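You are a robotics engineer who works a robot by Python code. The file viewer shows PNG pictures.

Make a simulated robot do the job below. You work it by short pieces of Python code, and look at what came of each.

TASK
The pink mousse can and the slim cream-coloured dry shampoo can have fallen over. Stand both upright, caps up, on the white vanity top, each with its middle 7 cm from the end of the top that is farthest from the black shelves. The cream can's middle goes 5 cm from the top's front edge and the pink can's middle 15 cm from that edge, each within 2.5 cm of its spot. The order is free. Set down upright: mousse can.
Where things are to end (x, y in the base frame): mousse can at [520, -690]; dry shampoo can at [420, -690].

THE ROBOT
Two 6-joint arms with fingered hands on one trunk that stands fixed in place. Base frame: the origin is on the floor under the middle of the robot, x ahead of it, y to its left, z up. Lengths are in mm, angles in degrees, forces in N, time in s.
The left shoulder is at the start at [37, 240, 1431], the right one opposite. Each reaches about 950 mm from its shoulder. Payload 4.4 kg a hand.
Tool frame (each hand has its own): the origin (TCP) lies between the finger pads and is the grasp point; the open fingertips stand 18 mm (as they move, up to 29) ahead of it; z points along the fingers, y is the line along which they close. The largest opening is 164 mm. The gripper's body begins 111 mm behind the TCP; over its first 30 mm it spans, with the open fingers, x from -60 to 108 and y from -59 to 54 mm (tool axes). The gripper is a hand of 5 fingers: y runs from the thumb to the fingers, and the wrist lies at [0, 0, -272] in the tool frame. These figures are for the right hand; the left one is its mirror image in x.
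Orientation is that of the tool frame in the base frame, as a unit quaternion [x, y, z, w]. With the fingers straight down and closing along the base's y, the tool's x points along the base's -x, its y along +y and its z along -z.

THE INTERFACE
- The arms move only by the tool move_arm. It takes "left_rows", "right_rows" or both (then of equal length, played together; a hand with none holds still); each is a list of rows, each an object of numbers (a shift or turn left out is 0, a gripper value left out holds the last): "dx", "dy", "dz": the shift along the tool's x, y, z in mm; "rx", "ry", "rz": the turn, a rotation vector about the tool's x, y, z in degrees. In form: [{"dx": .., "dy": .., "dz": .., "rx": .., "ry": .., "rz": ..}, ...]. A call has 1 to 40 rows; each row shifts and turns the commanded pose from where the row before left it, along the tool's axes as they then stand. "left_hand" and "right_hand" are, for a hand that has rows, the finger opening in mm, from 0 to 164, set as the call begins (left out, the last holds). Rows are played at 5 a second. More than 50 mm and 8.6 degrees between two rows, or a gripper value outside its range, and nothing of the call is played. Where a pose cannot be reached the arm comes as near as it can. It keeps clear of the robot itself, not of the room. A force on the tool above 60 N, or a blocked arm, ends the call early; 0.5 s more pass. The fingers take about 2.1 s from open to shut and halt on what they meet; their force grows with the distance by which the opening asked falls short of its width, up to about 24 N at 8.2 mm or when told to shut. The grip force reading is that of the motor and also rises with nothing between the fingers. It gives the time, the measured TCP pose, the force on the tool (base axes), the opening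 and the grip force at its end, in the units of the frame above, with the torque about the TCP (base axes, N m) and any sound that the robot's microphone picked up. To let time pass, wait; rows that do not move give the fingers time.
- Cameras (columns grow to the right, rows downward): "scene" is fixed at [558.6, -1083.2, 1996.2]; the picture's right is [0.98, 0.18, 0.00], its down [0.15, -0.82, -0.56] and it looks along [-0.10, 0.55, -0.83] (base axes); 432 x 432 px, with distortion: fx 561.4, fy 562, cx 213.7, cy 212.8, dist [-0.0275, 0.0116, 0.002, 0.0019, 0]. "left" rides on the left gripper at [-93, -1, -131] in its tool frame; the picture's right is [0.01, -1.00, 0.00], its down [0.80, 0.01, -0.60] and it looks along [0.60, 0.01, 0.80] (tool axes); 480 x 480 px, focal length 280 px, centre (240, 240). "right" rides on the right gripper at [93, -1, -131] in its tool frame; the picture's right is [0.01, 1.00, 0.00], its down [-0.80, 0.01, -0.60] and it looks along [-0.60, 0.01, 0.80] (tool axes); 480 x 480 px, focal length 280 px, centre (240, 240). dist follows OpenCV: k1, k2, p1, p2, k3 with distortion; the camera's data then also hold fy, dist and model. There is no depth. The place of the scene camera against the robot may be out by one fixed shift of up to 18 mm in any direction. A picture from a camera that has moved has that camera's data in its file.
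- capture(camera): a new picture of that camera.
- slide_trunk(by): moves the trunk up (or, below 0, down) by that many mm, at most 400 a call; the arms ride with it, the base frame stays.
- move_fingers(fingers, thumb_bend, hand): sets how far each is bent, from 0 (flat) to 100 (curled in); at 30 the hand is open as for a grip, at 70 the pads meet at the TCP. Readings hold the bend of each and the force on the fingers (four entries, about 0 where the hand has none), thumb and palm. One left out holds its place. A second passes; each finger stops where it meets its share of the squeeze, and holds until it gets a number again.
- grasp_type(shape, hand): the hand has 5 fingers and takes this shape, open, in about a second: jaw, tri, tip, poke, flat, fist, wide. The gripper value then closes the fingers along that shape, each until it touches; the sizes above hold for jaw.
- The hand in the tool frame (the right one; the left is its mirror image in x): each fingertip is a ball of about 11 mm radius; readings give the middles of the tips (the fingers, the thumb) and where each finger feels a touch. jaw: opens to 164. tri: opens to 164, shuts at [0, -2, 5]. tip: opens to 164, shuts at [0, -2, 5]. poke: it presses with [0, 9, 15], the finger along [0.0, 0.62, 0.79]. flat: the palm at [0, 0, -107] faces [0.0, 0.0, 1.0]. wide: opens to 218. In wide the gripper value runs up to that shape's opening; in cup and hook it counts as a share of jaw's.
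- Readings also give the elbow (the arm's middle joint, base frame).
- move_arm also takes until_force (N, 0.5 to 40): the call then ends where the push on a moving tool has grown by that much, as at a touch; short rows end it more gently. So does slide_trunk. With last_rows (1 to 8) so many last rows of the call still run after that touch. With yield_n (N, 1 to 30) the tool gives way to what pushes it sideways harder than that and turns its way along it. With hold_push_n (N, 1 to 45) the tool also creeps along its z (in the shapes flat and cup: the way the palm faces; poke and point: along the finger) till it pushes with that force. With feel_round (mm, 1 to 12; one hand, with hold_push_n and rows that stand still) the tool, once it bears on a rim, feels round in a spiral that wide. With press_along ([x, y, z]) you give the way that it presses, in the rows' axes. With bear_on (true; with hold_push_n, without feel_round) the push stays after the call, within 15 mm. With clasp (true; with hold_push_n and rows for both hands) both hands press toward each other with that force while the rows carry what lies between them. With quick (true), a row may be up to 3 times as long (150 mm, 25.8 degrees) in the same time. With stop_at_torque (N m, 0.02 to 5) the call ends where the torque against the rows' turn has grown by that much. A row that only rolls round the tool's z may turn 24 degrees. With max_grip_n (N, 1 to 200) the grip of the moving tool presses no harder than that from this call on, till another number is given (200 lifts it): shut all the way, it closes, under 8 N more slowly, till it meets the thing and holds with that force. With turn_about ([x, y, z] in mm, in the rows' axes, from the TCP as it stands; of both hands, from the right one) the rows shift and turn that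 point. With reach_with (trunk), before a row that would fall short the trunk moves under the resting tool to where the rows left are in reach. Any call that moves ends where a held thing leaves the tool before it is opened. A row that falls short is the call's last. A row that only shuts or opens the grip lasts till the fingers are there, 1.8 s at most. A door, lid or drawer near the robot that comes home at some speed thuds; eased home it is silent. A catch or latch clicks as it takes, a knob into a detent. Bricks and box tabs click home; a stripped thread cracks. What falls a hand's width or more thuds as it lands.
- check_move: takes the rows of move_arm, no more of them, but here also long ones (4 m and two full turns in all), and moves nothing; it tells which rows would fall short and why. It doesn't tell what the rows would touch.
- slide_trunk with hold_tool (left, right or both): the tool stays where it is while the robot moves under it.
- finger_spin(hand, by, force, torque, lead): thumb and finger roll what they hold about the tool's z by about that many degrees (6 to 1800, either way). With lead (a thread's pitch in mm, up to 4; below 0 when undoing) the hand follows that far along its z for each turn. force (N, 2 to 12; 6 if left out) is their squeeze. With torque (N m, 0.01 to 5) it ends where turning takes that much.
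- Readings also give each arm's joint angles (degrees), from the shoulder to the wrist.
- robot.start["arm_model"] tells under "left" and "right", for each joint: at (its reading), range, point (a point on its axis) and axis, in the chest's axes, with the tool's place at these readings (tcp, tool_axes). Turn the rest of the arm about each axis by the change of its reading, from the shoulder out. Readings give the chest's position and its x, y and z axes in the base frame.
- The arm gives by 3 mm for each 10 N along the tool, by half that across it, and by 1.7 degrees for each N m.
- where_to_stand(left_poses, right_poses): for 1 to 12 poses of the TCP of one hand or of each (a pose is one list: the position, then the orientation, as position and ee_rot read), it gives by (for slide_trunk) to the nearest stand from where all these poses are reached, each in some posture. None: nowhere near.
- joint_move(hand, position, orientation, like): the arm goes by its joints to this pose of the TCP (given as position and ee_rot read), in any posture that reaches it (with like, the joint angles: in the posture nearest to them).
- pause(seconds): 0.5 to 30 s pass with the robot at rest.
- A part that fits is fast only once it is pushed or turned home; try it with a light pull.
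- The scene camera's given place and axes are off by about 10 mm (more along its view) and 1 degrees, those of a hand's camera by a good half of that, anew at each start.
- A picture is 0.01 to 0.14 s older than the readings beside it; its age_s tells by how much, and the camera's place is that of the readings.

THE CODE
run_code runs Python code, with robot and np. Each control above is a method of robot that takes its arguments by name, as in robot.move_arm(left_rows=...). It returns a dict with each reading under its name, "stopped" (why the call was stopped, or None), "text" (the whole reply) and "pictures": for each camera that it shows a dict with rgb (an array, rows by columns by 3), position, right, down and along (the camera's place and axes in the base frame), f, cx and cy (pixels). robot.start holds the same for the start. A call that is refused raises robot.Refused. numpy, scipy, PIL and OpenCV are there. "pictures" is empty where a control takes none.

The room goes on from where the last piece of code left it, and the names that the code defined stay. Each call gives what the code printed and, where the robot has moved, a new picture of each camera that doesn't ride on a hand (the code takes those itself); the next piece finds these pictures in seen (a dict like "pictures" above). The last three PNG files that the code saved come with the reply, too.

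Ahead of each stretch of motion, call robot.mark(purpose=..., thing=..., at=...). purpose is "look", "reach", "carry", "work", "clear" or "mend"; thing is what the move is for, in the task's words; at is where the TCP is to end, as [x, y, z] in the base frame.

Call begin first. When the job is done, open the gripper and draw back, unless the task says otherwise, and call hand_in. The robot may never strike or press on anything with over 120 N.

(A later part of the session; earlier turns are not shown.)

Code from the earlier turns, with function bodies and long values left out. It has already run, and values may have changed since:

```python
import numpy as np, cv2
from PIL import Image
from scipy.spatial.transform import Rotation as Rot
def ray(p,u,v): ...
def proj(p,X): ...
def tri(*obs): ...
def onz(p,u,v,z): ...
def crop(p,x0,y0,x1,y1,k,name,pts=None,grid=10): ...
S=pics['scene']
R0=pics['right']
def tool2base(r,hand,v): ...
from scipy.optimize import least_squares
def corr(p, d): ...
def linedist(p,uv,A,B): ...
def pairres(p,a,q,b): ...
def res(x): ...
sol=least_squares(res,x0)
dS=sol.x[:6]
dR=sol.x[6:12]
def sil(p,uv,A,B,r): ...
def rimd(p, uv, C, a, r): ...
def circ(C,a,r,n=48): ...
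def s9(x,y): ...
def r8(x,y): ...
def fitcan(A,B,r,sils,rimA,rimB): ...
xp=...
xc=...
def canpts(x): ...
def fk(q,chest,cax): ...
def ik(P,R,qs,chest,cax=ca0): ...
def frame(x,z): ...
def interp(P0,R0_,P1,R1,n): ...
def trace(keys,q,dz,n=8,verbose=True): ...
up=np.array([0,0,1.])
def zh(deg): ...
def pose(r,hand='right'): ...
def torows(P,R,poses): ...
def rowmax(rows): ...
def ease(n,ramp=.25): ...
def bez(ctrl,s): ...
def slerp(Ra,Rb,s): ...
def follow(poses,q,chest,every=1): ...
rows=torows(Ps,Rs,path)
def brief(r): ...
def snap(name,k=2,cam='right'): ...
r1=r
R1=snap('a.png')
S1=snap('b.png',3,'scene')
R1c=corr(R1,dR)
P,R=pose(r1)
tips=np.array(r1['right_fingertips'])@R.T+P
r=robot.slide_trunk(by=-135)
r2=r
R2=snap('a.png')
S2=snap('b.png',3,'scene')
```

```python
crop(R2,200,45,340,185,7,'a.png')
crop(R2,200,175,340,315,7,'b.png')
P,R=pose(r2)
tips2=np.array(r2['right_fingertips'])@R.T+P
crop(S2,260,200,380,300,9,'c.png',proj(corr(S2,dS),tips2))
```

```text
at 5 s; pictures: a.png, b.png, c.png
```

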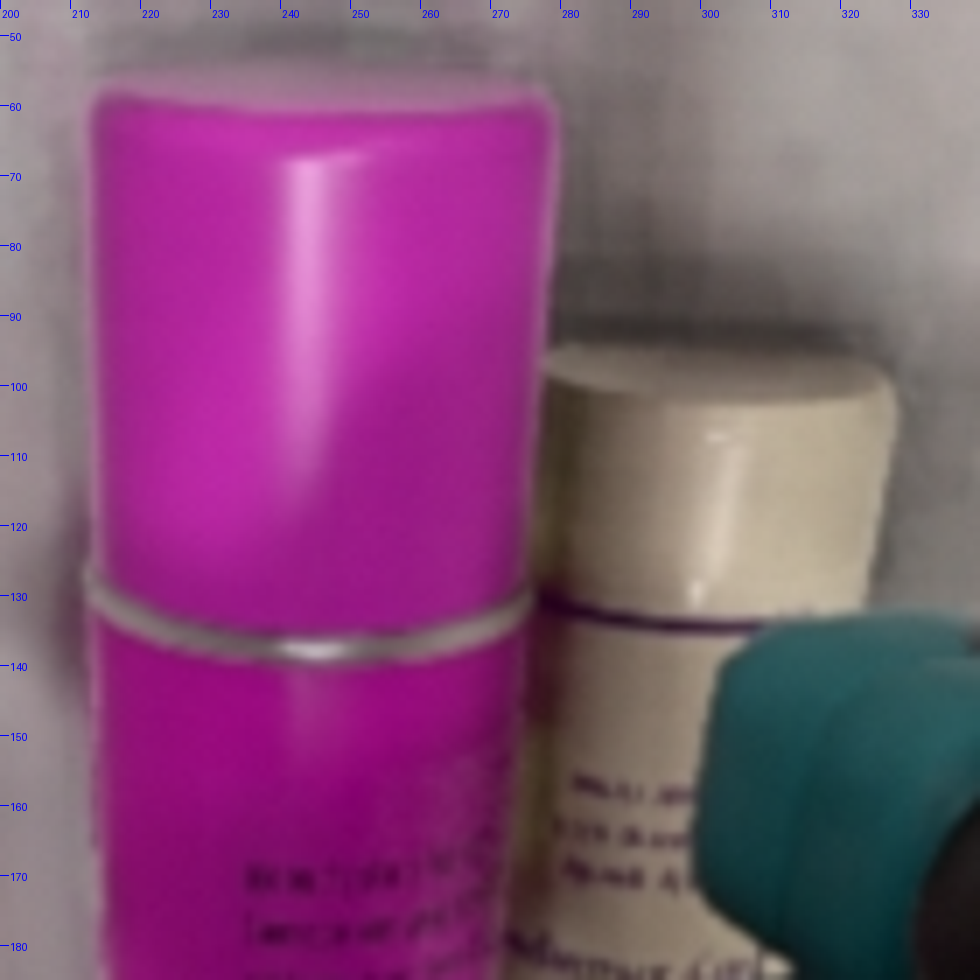

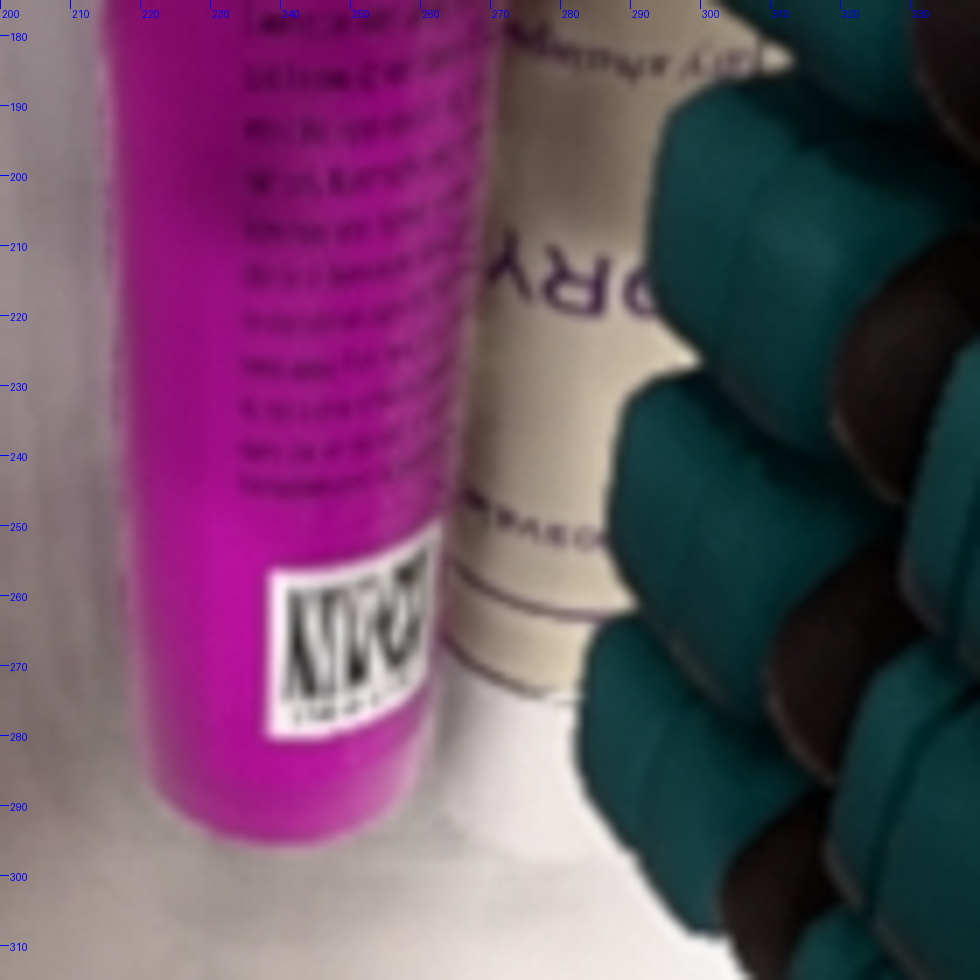

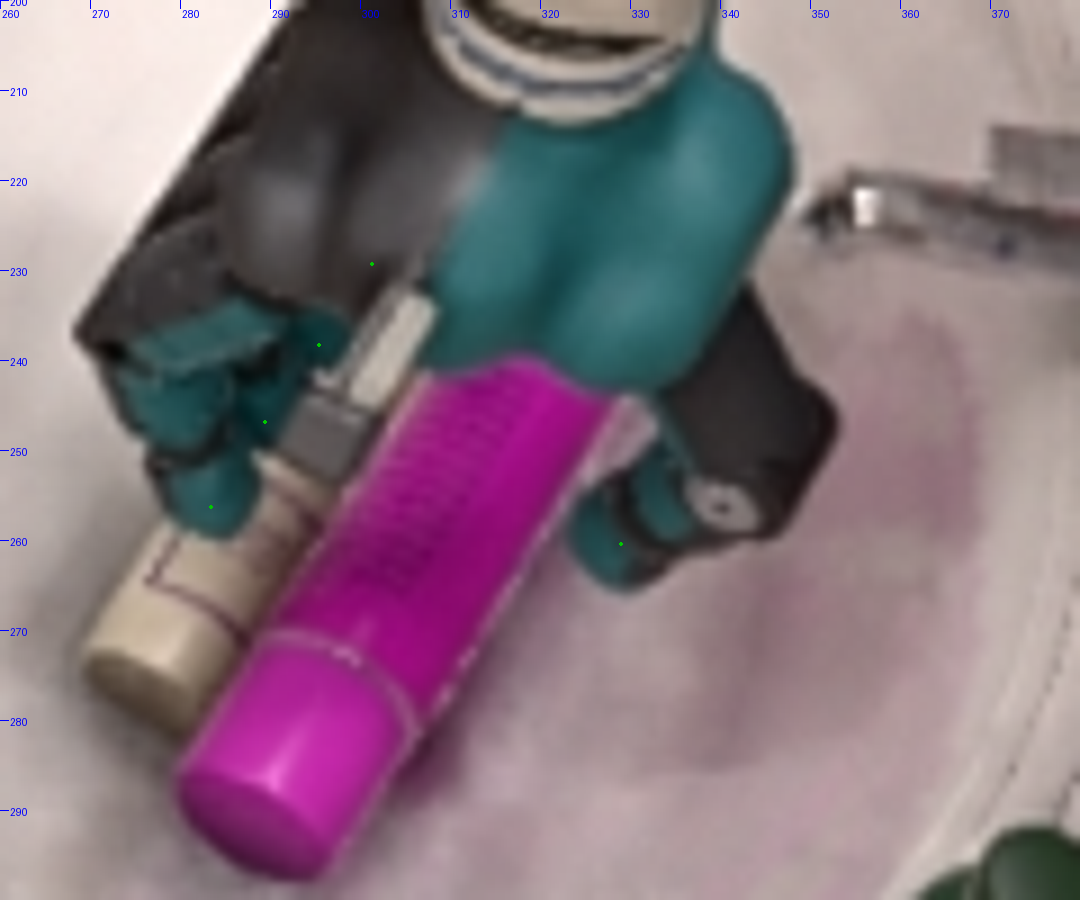

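```python
tips1=np.array(r1['right_fingertips'])@pose(r1)[1].T+pose(r1)[0]
cams0={'S':S,'R0':R0,'R1':R1,'R2':R2}
ptsobs=[{'S':(326.5,228.0),'R0':(351.7,256.3),'R1':(237.4,214.4),'R2':(238.0,280.4)},
 {'S':(320.7,238.0),'R0':(338.2,251.5),'R1':(238.4,193.6),'R2':(238.4,256.4)},
 {'S':(276.3,264.5),'R0':(306.5,209.2),'R1':(290.3,100.0)},
 {'S':(301.2,226.2),'R0':(359.7,229.8),'R1':(280.0,200.2)},
 {'R1':(268.5,165.5),'R2':(283.5,219.5)}]
psil=[('S',s9(*q)) for q in [(775,335),(640,550),(510,760),(615,265),(445,530),(310,750)]]+[('R0',r8(*q)) for q in [(140,425),(500,552),(800,645),(220,268),(500,375),(800,485)]]
psil+=[('R1',q) for q in [(221.7,60),(221.7,110),(222.4,160),(224,210),(263.7,60),(262,110),(258.5,165),(254.6,215)]]+[('R2',q) for q in [(212.8,70),(213.6,150),(216.5,210),(219.5,270),(278.6,70),(274,150),(268.5,200),(262.6,260)]]
prA=[('S',s9(*q)) for q in [(272,850),(330,905),(395,925),(350,828)]]+[('R0',r8(*q)) for q in [(103,370),(130,292),(165,350)]]+[('R1',(242,50)),('R2',(245,61))]
prB=[('S',s9(*q)) for q in [(680,219),(740,240),(782,290)]]+[('R1',(239,229.3)),('R2',(240,295.6))]
prR=[('R1',(242,101)),('R1',(230,100)),('R2',(245,137.8)),('R2',(220,133.7)),('R2',(270,133.7)),('S',(299,273)),('R0',(297,226))]
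csil=[('S',s9(*q)) for q in [(180,690),(330,455),(455,260)]]+[('R0',r8(*q)) for q in [(400,152),(650,243),(850,322)]]+[('R1',q) for q in [(298,82),(295.3,105),(291,140),(286,180)]]+[('R2',q) for q in [(328,105),(324,130)]]
crA=[('S',s9(*q)) for q in [(172,715),(215,757),(265,782),(250,712)]]+[('R0',r8(*q)) for q in [(262,250),(290,180),(325,205)]]+[('R1',(282,78.5)),('R2',(305,102.5))]
crB=[('S',s9(*q)) for q in [(495,231),(545,248),(585,285)]]+[('R1',(270,211.6)),('R1',(260,209.3)),('R2',(278,274.4)),('R2',(267,269.5))]
def rimd(p,uv,C,a,r):
    P=proj(p,circ(C,a,r,121));u=np.array(uv);d=P[1:]-P[:-1];t=np.clip(((u-P[:-1])*d).sum(1)/(d*d).sum(1),0,1)
    e=u-(P[:-1]+t[:,None]*d);i=np.argmin((e*e).sum(1));return (e[i,0]*d[i,1]-e[i,1]*d[i,0])/np.linalg.norm(d[i])
def axd(X,A,B):
    a=(B-A)/np.linalg.norm(B-A);return np.linalg.norm(np.cross(X-A,a))
def res2(x):
    C={k:corr(p,x[:6] if k=='S' else x[6:12]) for k,p in cams0.items()}
    o=list(res(x[:16])[:-6])
    for T,uv in [(tips1[4],(338.5,227.5)),(tips2[4],(328.7,259.8)),(tips1[0],(288.3,223)),(tips2[0],(283.2,255.3))]: o+=list((proj(C['S'],T)[0]-uv)/1.2)
    pk=x[16:24];cr=x[24:31];X=x[31:].reshape(-1,3)
    for Xi,ob in zip(X,ptsobs):
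        for k,uv in ob.items(): o+=list((proj(C[k],Xi)[0]-uv)/.6)
    for c,sl,ra,rb in ((pk,psil,prA,prB),(cr,csil,crA,crB)):
        A,B,r=c[:3],c[3:6],c[6];a=(B-A)/np.linalg.norm(B-A)
        o+=[sil(C[k],uv,A,B,r)/(np.linalg.norm((A+B)/2-C[k]['position'])/C[k]['f'])/.6 for k,uv in sl]
        o+=[rimd(C[k],uv,A,a,r-1)/.9 for k,uv in ra]+[rimd(C[k],uv,B,a,r-1)/.9 for k,uv in rb]
    a=(pk[3:6]-pk[:3])/np.linalg.norm(pk[3:6]-pk[:3])
    o+=[rimd(C[k],uv,pk[:3]+a*pk[7],a,pk[6]+.4)/.6 for k,uv in prR]
    o+=[(axd(X[i],pk[:3],pk[3:6])-pk[6])/.5 for i in (0,1)]+[(axd(X[i],cr[:3],cr[3:6])-cr[6])/.5 for i in (2,3,4)]
    return np.array(o)
X0=[tri(*[(corr(cams0[k],dS if k=='S' else dR),*uv) for k,uv in ob.items()])[0] for ob in ptsobs]
x0=np.r_[sol.x,xp,50,xc,np.ravel(X0)]
sol2=least_squares(res2,x0,loss='soft_l1',max_nfev=40)
x=sol2.x;np.set_printoptions(suppress=True)
print(x[:16].round(2));print('pink',x[16:24].round(1));print('cream',x[24:31].round(1));print(sol2.fun.round(1))
sd=np.sqrt(np.diag(np.linalg.inv(sol2.jac.T@sol2.jac)));print(sd[:31].round(2))
dS=x[:6];dR=x[6:12];xp=x[16:23];xc=x[24:31]
R2c=corr(R2,dR);R1c=corr(R1,dR);Sc=corr(S,dS);Rc=corr(R0,dR)
print('tap',tri((Sc,354,222.7),(Rc,338,311),(R1c,177,249),(R2c,146,368)))
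crop(R2c,120,40,400,400,3,'a.png',proj(R2c,np.vstack([canpts(xp),canpts(xc),tips2])))
```

```text
[   1.61   -4.68    0.13   -0.31   -1.04    0.69   -0.96    6.03   -5.42
    0.18    0.59    0.17  881.86   34.56  378.01 -758.02]
pink [ 602.7 -486.   797.6  683.9 -286.9  798.3   23.3   51.7]
cream [ 571.8 -446.3  786.3  634.5 -290.1  787.1   21.5]
[  0.1  -0.4   0.   -0.4  -1.5   1.   -0.3   1.7  -1.5   0.4   1.3   0.4
   2.7   0.7  -0.4  -1.9  -0.6  -2.1   0.8  -0.3  -0.   -0.9  -1.   -0.4
  -0.8   0.1   0.6   0.1   0.1   1.1  -0.3   0.3  -0.4  -0.2  -0.2   0.3
  -0.6   0.    0.2   0.9  -2.3  -0.4   0.8   0.1  -0.1   1.   -0.1   0.3
  -0.3   0.2  -0.1  -0.    0.2   0.3   0.8   0.4  -0.5  -0.5   0.2   0.3
   0.5  -1.1  -0.7  -1.3  -0.3   0.    2.    0.5  -0.8  -0.4   0.5  -0.4
  -1.    0.1   0.7   0.3   0.3   0.3  -2.3  -0.8  -1.1  -0.5  -0.4   0.9
   1.3   0.1  -0.6   1.1   0.8  -0.9  -0.9   2.    1.   -0.5  -0.4   2.8
   1.2   0.1  -0.1  -0.1  -0.3   0.7   0.4   0.2  -0.2   0.2   0.1   0.3
   0.5   0.3   0.4  -1.7  -0.9  -0.9  -1.1   0.4   1.6   1.6   0.    0.
  -0.2  -0.7  -0.2   0.5   0.1  -0.6  -0.6  -0.5   0.   -0.8  -1.3  -1.2
   0.5   0.2   0.2   0.2  -0.3  -0.4   0.5  -0.2  -1.6   0.9 -12.6  -4.7
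  -1.3  -4.1  -5.2  -0.1  -0.1   0.1   0.1   0.1]
[5.6  7.89 5.37 0.37 0.25 0.18 1.55 2.17 2.98 0.16 0.14 0.13 3.26 3.84
 0.94 1.6  1.17 1.07 3.69 1.29 1.69 3.77 0.26 0.87 1.54 1.3  3.86 1.43
 2.25 4.3  1.09]
tap (array([ 726.3, -358.3,  930.3]), [1.5, 2.4, 1.5, 3.3])
at 5 s; pictures: a.png
```

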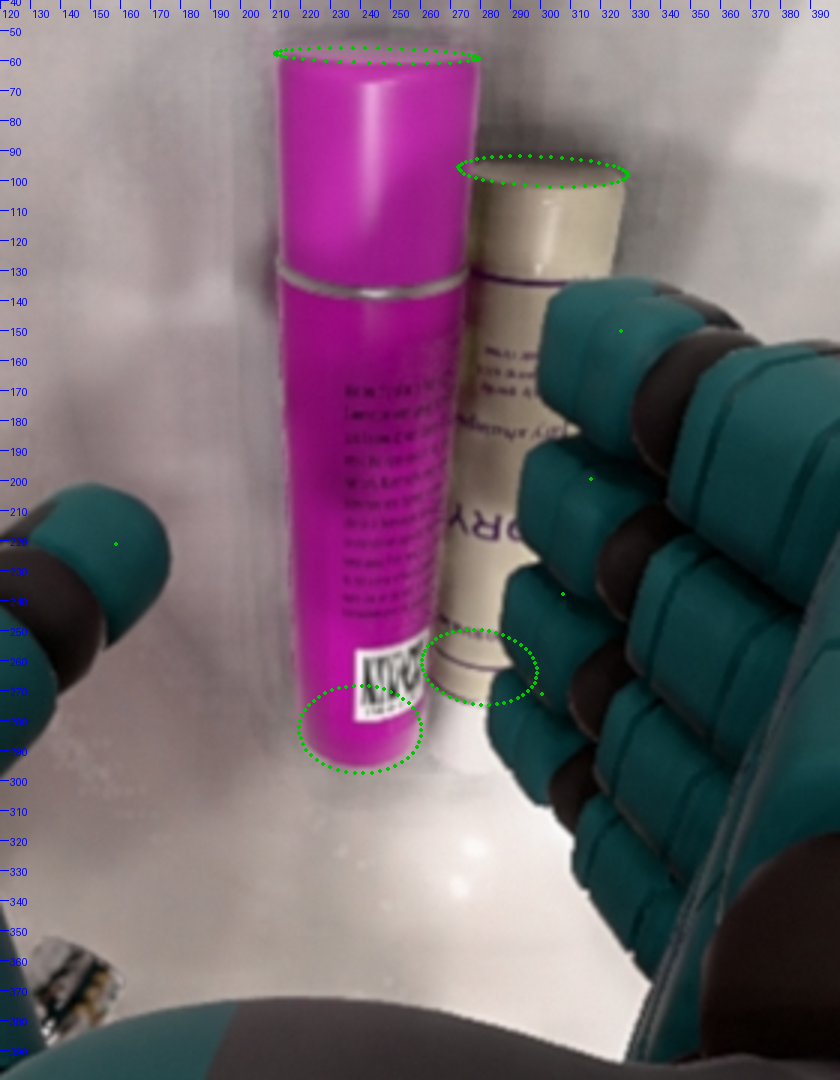

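```python
Mp=(xp[:3]+xp[3:6])/2;ap=(xp[:3]-xp[3:6]);ap[2]=0;ap/=np.linalg.norm(ap);npk=np.cross(up,ap);print(Mp,ap,npk)
Rg=frame(ap,-up)
def fpos(lat,h,c=31): # TCP for fingertip centres at (lat,h) from the pink axis, opening 56
    return Mp+c*ap+(lat+39)*npk+(h+6)*up
P,R=pose(r2)
Pa=fpos(-28.5,27)
path=[(P+(Pa-P)*s,slerp(R,Rg,s)) for s in ease(5,.4)]
r=robot.move_arm(right_rows=torows(P,R,path),right_hand=56);brief(r);print(Pa)
P,R=pose(r)
path=[(fpos(*k),Rg) for k in [(-28.3,23),(-27.5,19),(-25,15.5),(-22,12.5),(-19,9.5),(-16,6.5),(-13,3.5)]]
r=robot.move_arm(right_rows=torows(P,R,path),until_force=10);brief(r);r3=r;print(path[-1][0])
R3=snap('a.png');S3=snap('b.png',3,'scene')
```

```text
[ 643.30973434 -386.41704787  797.97282637] [-0.37779853 -0.92588783  0.        ] [ 0.92588783 -0.37779853  0.        ]
t 7.4 stopped None
  right_position [642.7, -418.4, 830.4]
  right_ee_rot [-0.558, 0.83, 0.0, 0.0]
  right_force [-0.2, -1.3, -0.1]
  right_torque [-0.04, 0.01, 0.01]
  right_grip_width 56.2
  right_grasp_force 0.0
  right_bend [56.0, 56.0]
  right_finger forces [0.0, 0.0, 0.0, 0.0, 0.0, 0.0]
  right_fingertips [[43.0, 38.9, 5.5], [13.9, 39.3, 6.1], [-14.0, 39.0, 5.9], [-43.3, 39.1, 6.4], [-0.1, -42.4, 3.5]]
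  right_joint angles [46.3, 28.4, 0.0, 47.4, -155.0, 95.2, 16.1]
  chest position [13.0, -2.8, 1288.3]
[ 641.31980208 -419.08645512  830.97282637]
t 9.3 stopped None
  right_position [652.8, -424.0, 809.8]
  right_ee_rot [-0.561, 0.828, 0.007, 0.001]
  right_force [-3.2, 0.4, 2.6]
  right_torque [0.17, 0.04, 0.12]
  right_grip_width 57.2
  right_grasp_force 0.1
  right_bend [56.0, 56.0]
  right_finger forces [0.0, 0.0, 0.0, 3.4, 0.1, 0.0]
  right_fingertips [[43.3, 39.8, 5.9], [14.1, 39.5, 5.4], [-14.6, 40.1, 5.9], [-42.6, 40.7, 6.3], [-0.1, -42.4, 3.5]]
  right_joint angles [51.7, 27.8, 0.0, 32.9, -155.7, 87.4, 11.7]
  chest position [12.5, 0.4, 1288.6]
  right_touch [None, None, None, [-43.7, 32.1, 11.4], None]
[ 655.67106342 -424.94233234  807.47282637]
at 9 s; pictures: scene, a.png, b.png
```

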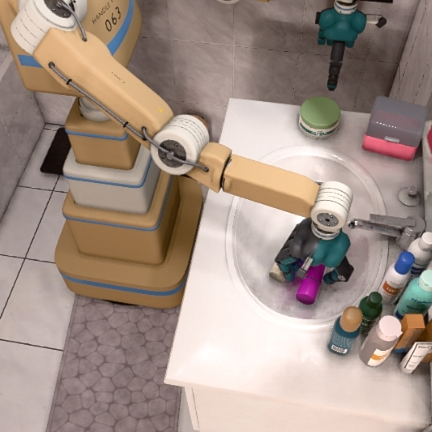

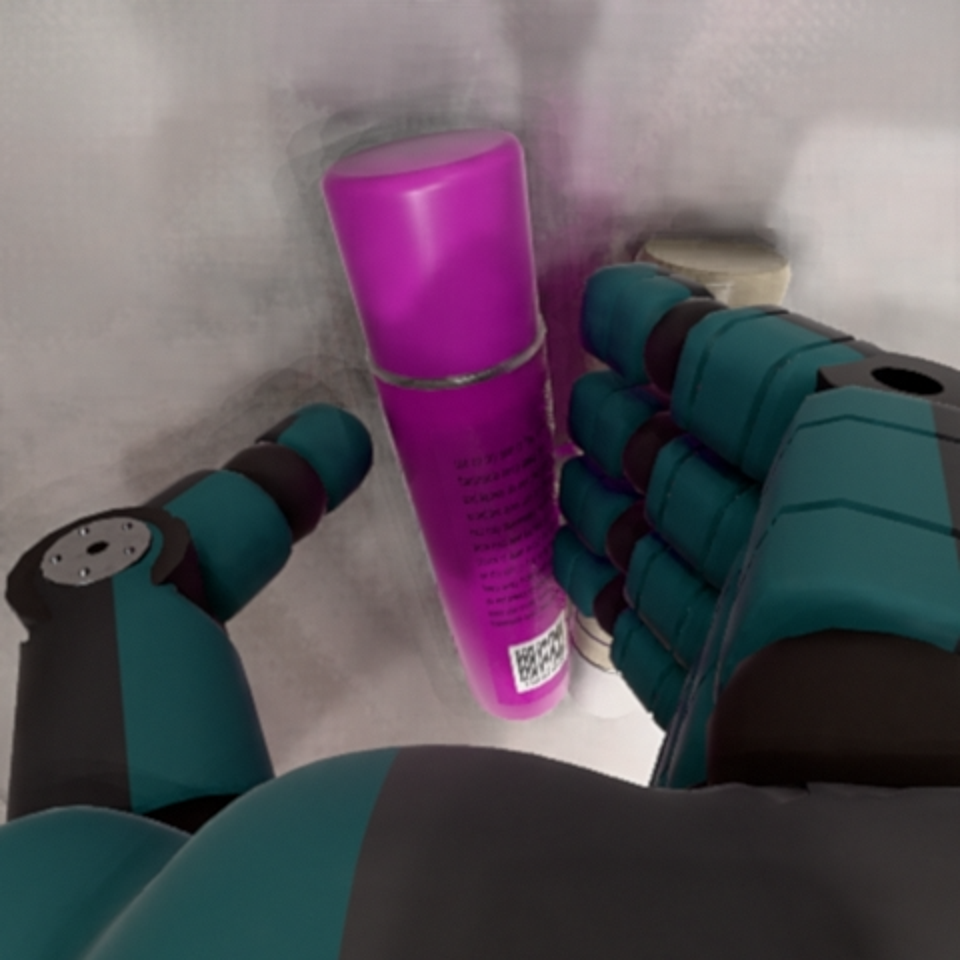

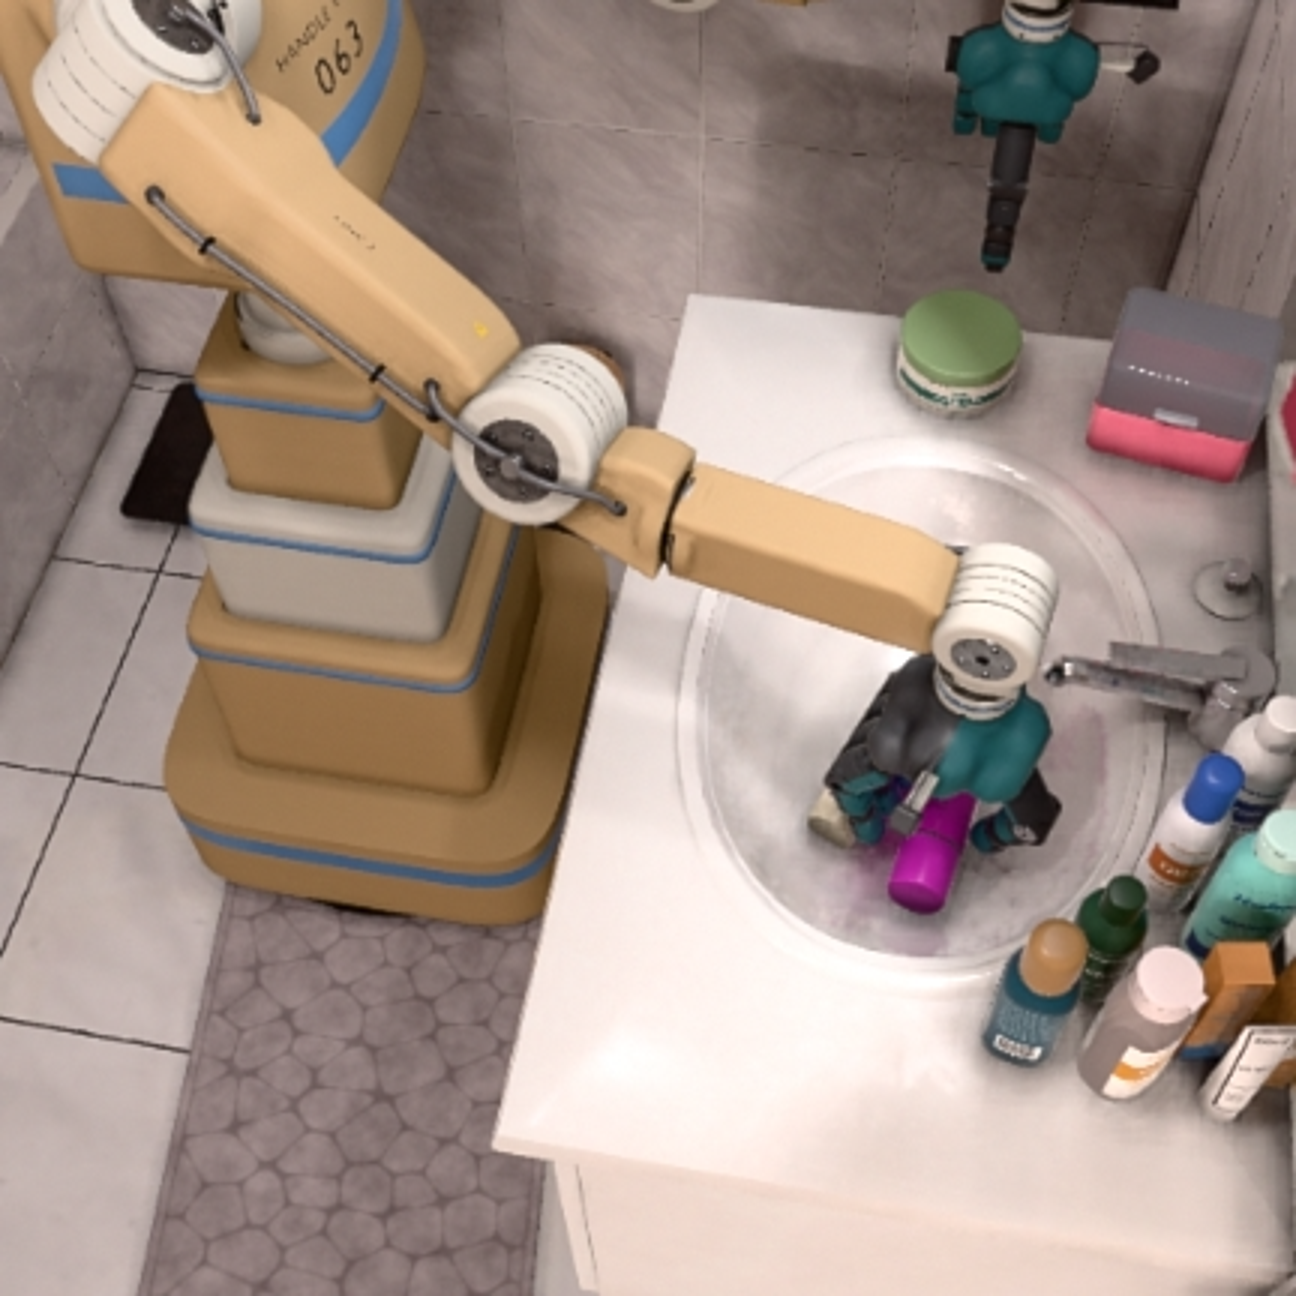

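```python
crop(R3,150,55,310,215,6,'a.png')
crop(R3,170,210,330,370,6,'b.png')
crop(S3,260,235,370,315,9,'c.png')
```

```text
at 9 s; pictures: a.png, b.png, c.png
```

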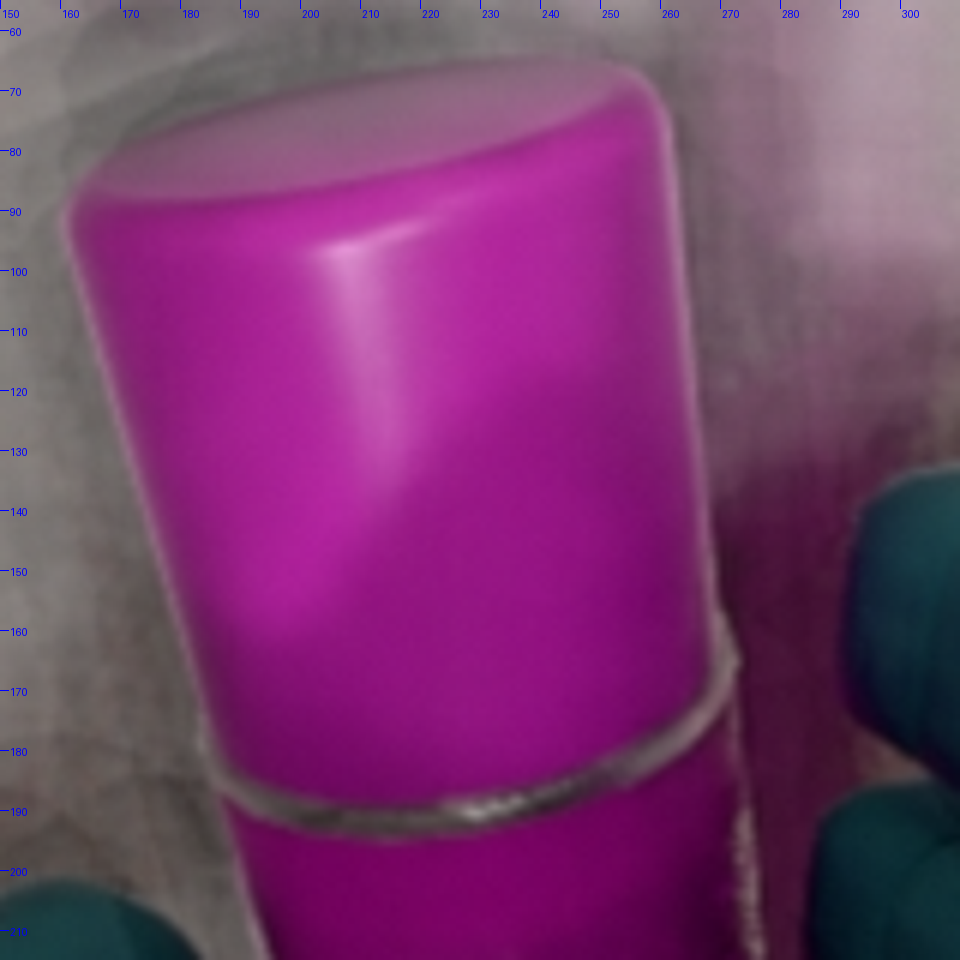

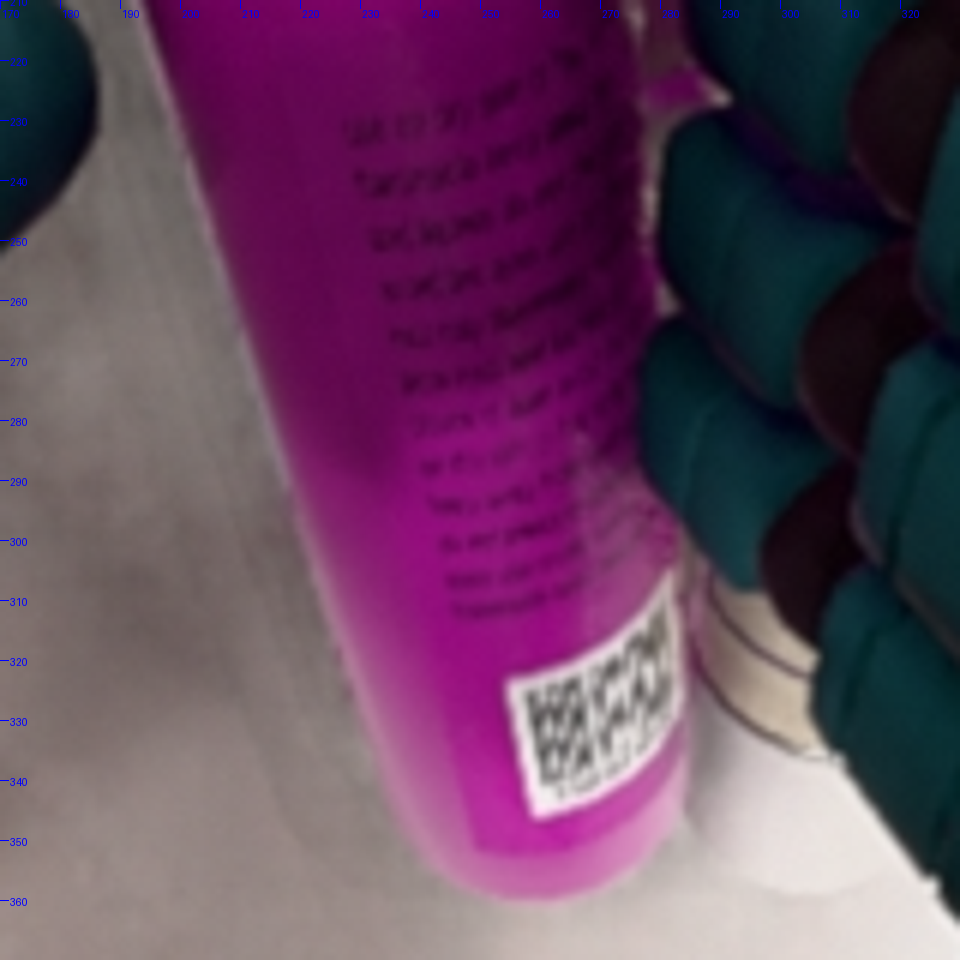

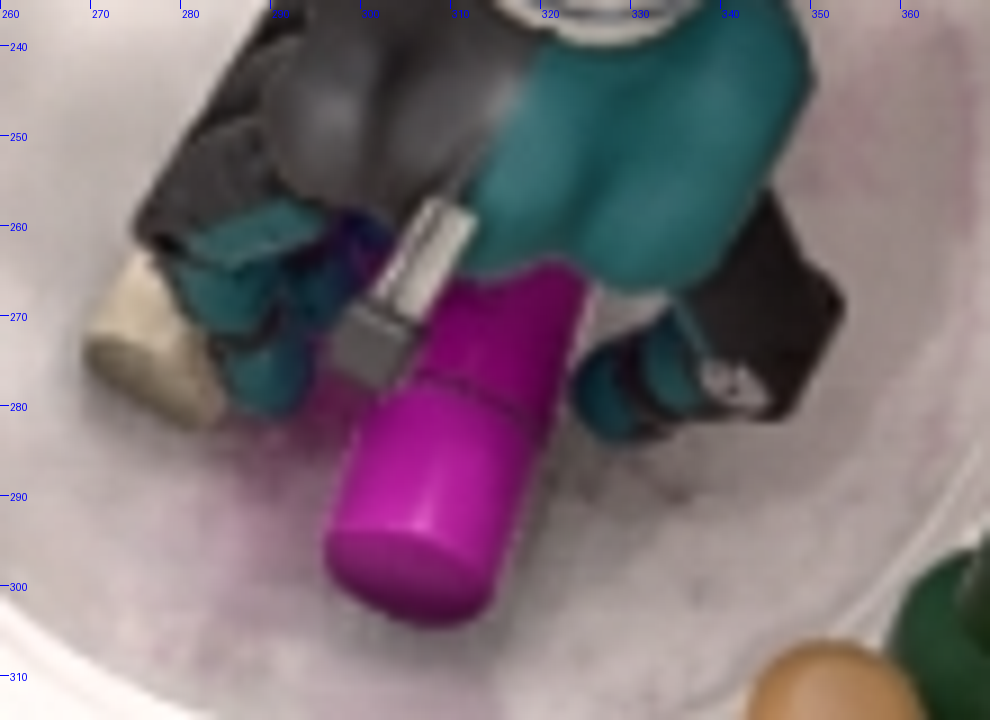

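```python
cams0['R3']=R3
P3,Rr3=pose(r3);tips3=np.array(r3['right_fingertips'])@Rr3.T+P3;touch3=P3+Rr3@np.array([-43.7,32.1,11.4])
p3sil=[('R3',q) for q in [(163,100),(170,125),(179,155),(193,210),(209,260),(227,320),(236,345),(262.5,85),(266,120),(269,150),(276.5,210),(285,330)]]+[('S',q) for q in [(297.3,288),(300,280),(317,293),(321,281),(324.5,269)]]
p3A=[('R3',(210,84.5)),('R3',(185,88)),('R3',(235,78)),('R3',(208,68.3)),('S',(306,304.6)),('S',(298,300.3)),('S',(306,294.3))]
p3B=[('R3',(259,360)),('R3',(246,357)),('R3',(274,357))]
p3R=[('R3',(230,190.5)),('R3',(205,191.8)),('R3',(255,182.5)),('S',(312,278))]
prR=[('R1',(242,101)),('R1',(230,100)),('R2',(245,137.8)),('R2',(220,133.7)),('R2',(270,133.7)),('S',(299,273)),('R0',(297,226))]
def res3(x):
    o=list(res2(x[:-6]));C={k:corr(p,x[:6] if k=='S' else x[6:12]) for k,p in cams0.items()}
    A,B=x[-6:-3],x[-3:];r=x[22];L=np.linalg.norm(x[19:22]-x[16:19]);a=(B-A)/np.linalg.norm(B-A)
    o+=[sil(C[k],uv,A,B,r)/(np.linalg.norm((A+B)/2-C[k]['position'])/C[k]['f'])/.7 for k,uv in p3sil]
    o+=[rimd(C[k],uv,A,a,r-1.5)/1 for k,uv in p3A]+[rimd(C[k],uv,B,a,r-1)/1 for k,uv in p3B]+[rimd(C[k],uv,A+a*x[23],a,r+.4)/.7 for k,uv in p3R]
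    o+=[(np.linalg.norm(B-A)-L)/.3,(axd(touch3,A,B)-r)/.7]
    o+=list((proj(C['S'],tips3[4])[0]-(328.7,278.3))/1.2)
    return np.array(o)
x0=np.r_[x,635,-500,798,686,-288,790];x0[23]=44
sol3=least_squares(res3,x0,loss='soft_l1',max_nfev=40);x3=sol3.x
print(x3[:16].round(2));print('pink',x3[16:24].round(1));print('cream',x3[24:31].round(1));print('pink now',x3[-6:].round(1));print(sol3.fun.round(1))
dS=x3[:6];dR=x3[6:12];xp=x3[16:23];xc=x3[24:31];xp3=np.r_[x3[-6:],x3[22]]
for nm,c in (('pink',xp3),('cream',xc)):
    A=Rr3.T@(c[:3]-P3);B=Rr3.T@(c[3:6]-P3);print(nm,'tool',A.round(1),B.round(1))
    for xx in (43,14,0,-14,-43): print('  ',(A+(B-A)*(xx-A[0])/(B[0]-A[0])).round(1))
R3c=corr(R3,dR)
crop(R3c,120,40,400,400,3,'a.png',proj(R3c,np.vstack([canpts(xp3),canpts(xc),tips3])))
```

```text
[   2.18   -1.19    3.42   -0.12   -1.07    0.81    0.08    6.     -5.76
    0.06    0.54    0.08  883.86   33.42  378.33 -757.07]
pink [ 601.7 -486.9  803.1  683.  -287.2  798.3   23.4   45.7]
cream [ 571.2 -446.3  788.4  633.8 -289.6  788.1   21.2]
pink now [ 637.9 -499.9  803.3  682.6 -289.1  795.3]
[ 0.2 -0.1  0.3 -0.2 -1.5  1.2  0.   1.7 -1.6  0.1  1.2  0.2  2.8  1.
 -0.5 -1.8 -0.7 -2.1  1.5 -0.2 -0.2 -0.6 -0.6 -0.1 -0.9 -0.1  0.5 -0.2
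  0.1  1.1  0.1  0.2 -0.  -0.1  0.   0.4 -0.3  0.3  0.6  0.7 -2.  -1.
  1.  -0.  -0.2  1.2  0.2  0.2 -0.3 -0.2  0.1 -0.4  0.   0.6  1.4  0.3
 -0.3 -0.6  0.2  0.2  0.9 -1.1 -0.5 -1.7 -0.3 -0.1  2.3  0.2 -0.8 -0.2
  0.1 -0.7 -1.2  0.2  0.7  0.1 -0.7  0.2 -1.5 -0.2 -1.2 -1.5 -0.6  0.7
  1.2  0.1 -1.5  0.4  0.3 -1.2 -1.9  1.1  0.4 -0.9 -1.7  1.9  0.6 -0.
  0.  -0.  -0.1 -0.  -0.  -0.1 -0.4 -1.1  1.1  0.4  0.5  0.3  1.1 -1.
 -0.4 -0.6 -0.8  0.2  1.4  1.1 -0.1 -0.  -0.3 -0.7 -0.2  0.5  0.4 -0.5
 -0.5 -0.6  0.1 -0.9 -1.2 -0.7  0.5  0.1  0.   0.1 -0.2 -0.1  0.3 -0.2
 -1.  -0.9  0.7  0.5 -0.  -1.1 -0.7 -0.1 -0.1  0.2  0.2  0.1 -1.3 -0.8
 -0.8  2.2  1.4  2.1 -0.3 -0.6 -0.3  0.1  2.8  0.3 -1.2 -1.   0.9  0.9
  0.2  0.1 -0.1 -0.4 -0.1  0.4 -0.8  0.8 -1.1 -0.2  0.2 -0.1  0.3  0.1
  0.5 -0.1  3.   0.2  0.4]
pink tool [ 76.1 -14.4   5.6] [-136.1   22.2   16.1]
   [43.  -8.7  7.2]
   [14.  -3.7  8.7]
   [ 0.  -1.3  9.3]
   [-14.    1.1  10. ]
   [-43.    6.1  11.5]
cream tool [51.2 67.2 21.6] [-117.5   67.3   23.5]
   [43.  67.2 21.7]
   [14.  67.2 22. ]
   [ 0.  67.2 22.2]
   [-14.   67.2  22.3]
   [-43.   67.2  22.7]
at 9 s; pictures: a.png
```

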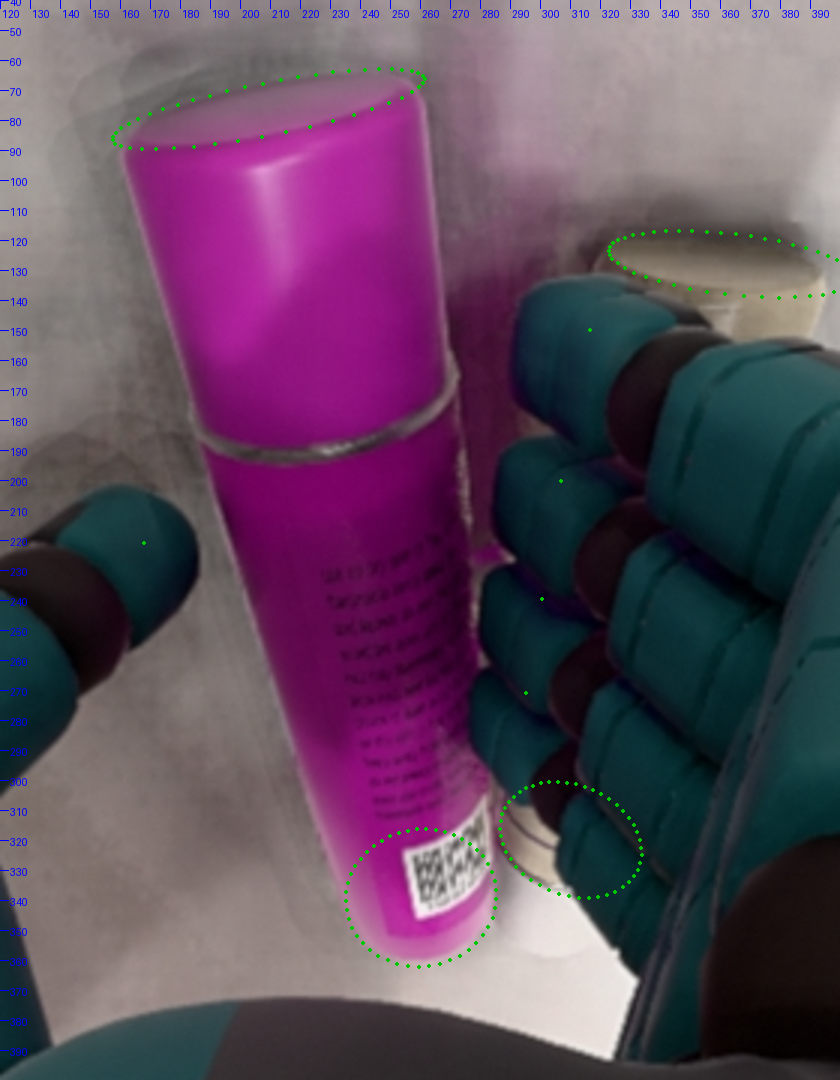

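```python
rows=[]
Pc,Rc_=path[-1] # last commanded pose
Pt=P3+Rr3@np.array([3,-13.5,9.5]);Rt=Rg@Rot.from_euler('z',-9.5,degrees=True).as_matrix()
path=[(Pc+(Pt-Pc)*s,slerp(Rc_,Rt,s)) for s in np.linspace(0,1,5)[1:]]
rows=torows(Pc,Rc_,path);ck=robot.check_move(right_rows=rows)['text'];print(ck,Pt)
if 'every row is in reach' in ck:
    r=robot.move_arm(right_rows=rows,until_force=8);brief(r);r4=r
    R4=snap('a.png');S4=snap('b.png',3,'scene')
```

```text
every row is in reach
right fingertips at the last pose, as now bent (base frame): [[614.0, -465.0, 795.0], [620.0, -437.0, 795.0], [626.0, -409.0, 795.0], [632.0, -381.0, 795.0], [703.0, -441.0, 798.0]] [ 664.16625598 -431.66950283  800.13113495]
t 11.2 stopped None
  right_position [662.8, -431.3, 801.4]
  right_ee_rot [-0.626, 0.78, 0.005, -0.004]
  right_force [-2.0, 0.1, 0.4]
  right_torque [0.01, 0.03, 0.14]
  right_grip_width 56.3
  right_grasp_force 0.0
  right_bend [56.0, 56.0]
  right_finger forces [0.0, 0.0, 0.0, 3.2, 0.0, 0.0]
  right_fingertips [[43.6, 40.1, 7.4], [13.9, 40.2, 6.3], [-14.0, 39.3, 7.5], [-43.2, 40.0, 7.3], [-0.1, -42.4, 3.5]]
  right_joint angles [59.7, 27.5, 0.0, 15.7, -157.2, 79.2, -1.5]
  chest position [13.5, -1.1, 1286.3]
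  right_touch [None, None, None, [-42.7, 30.8, 8.8], None]
at 11 s; pictures: scene, a.png, b.png
```

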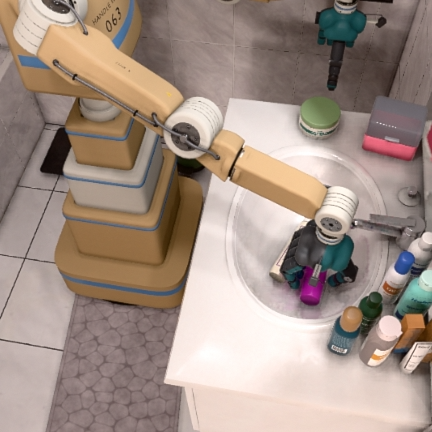

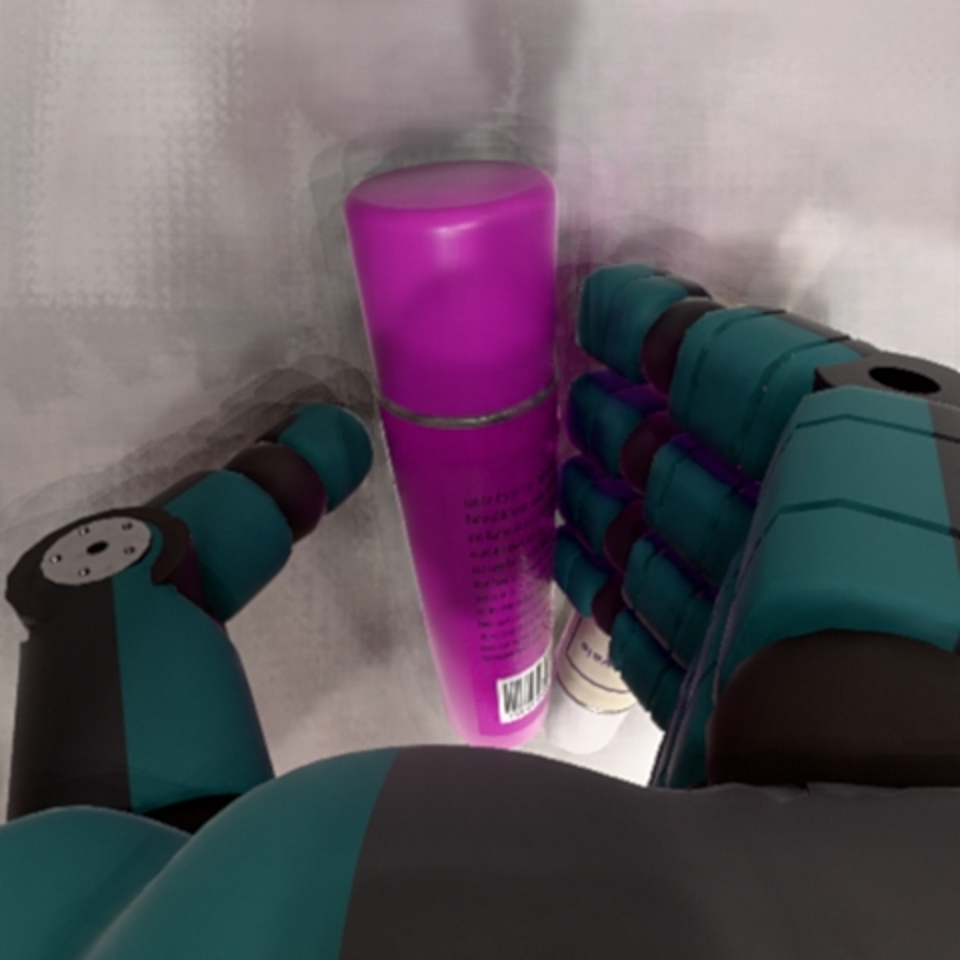

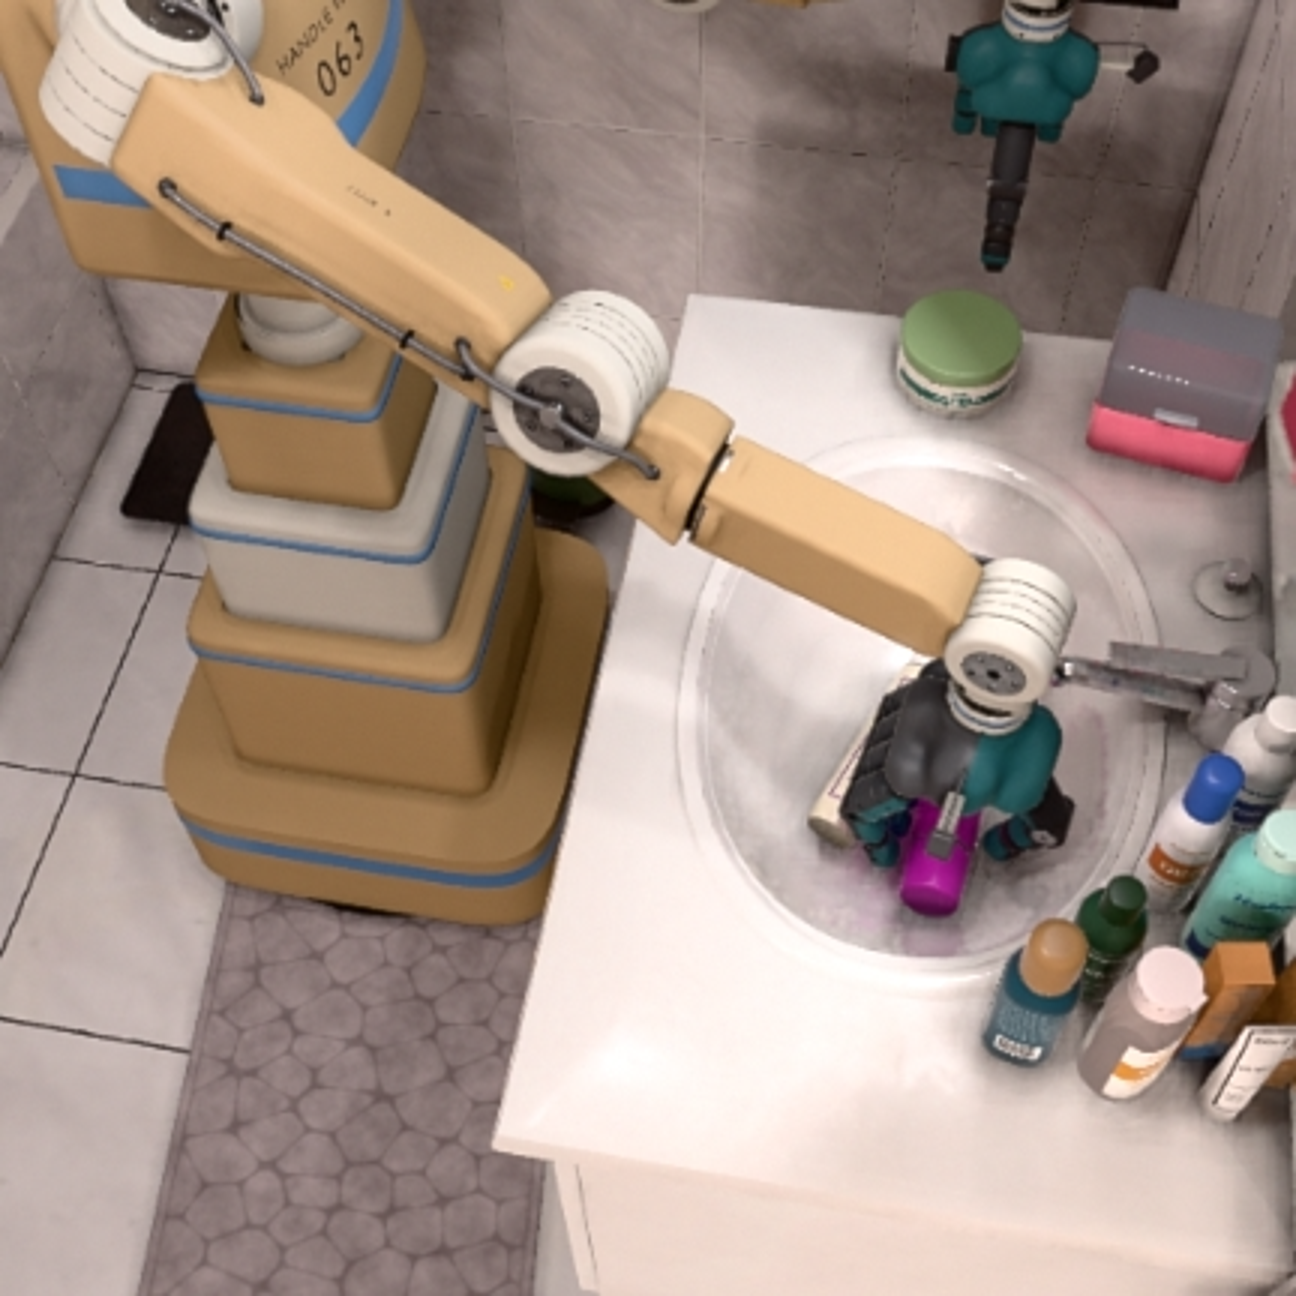

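```python
r=robot.move_arm(right_rows=[{}],right_hand=34);brief(r);r5=r
R5=snap('a.png')
```

```text
t 12.3 stopped None
  right_position [662.6, -431.4, 799.3]
  right_ee_rot [-0.631, 0.776, 0.007, -0.005]
  right_force [-2.8, 0.4, 0.3]
  right_torque [0.09, 0.08, 0.57]
  right_grip_width 49.2
  right_grasp_force 24.0
  right_bend [58.0, 59.0]
  right_finger forces [0.1, 0.4, 3.8, 19.5, 20.0, 0.0]
  right_fingertips [[43.3, 37.0, 5.6], [13.8, 36.8, 5.8], [-13.7, 37.2, 6.1], [-42.0, 36.5, 6.0], [0.0, -34.2, 1.9]]
  right_joint angles [60.1, 27.5, 0.0, 14.6, -157.2, 78.7, -2.5]
  chest position [13.2, -1.3, 1286.3]
  right_touch [None, [14.7, 26.0, 6.1], [-15.1, 27.5, 6.8], [-43.2, 29.8, 7.3], [1.1, -23.4, 1.5]]
at 12 s; pictures: scene, a.png
```

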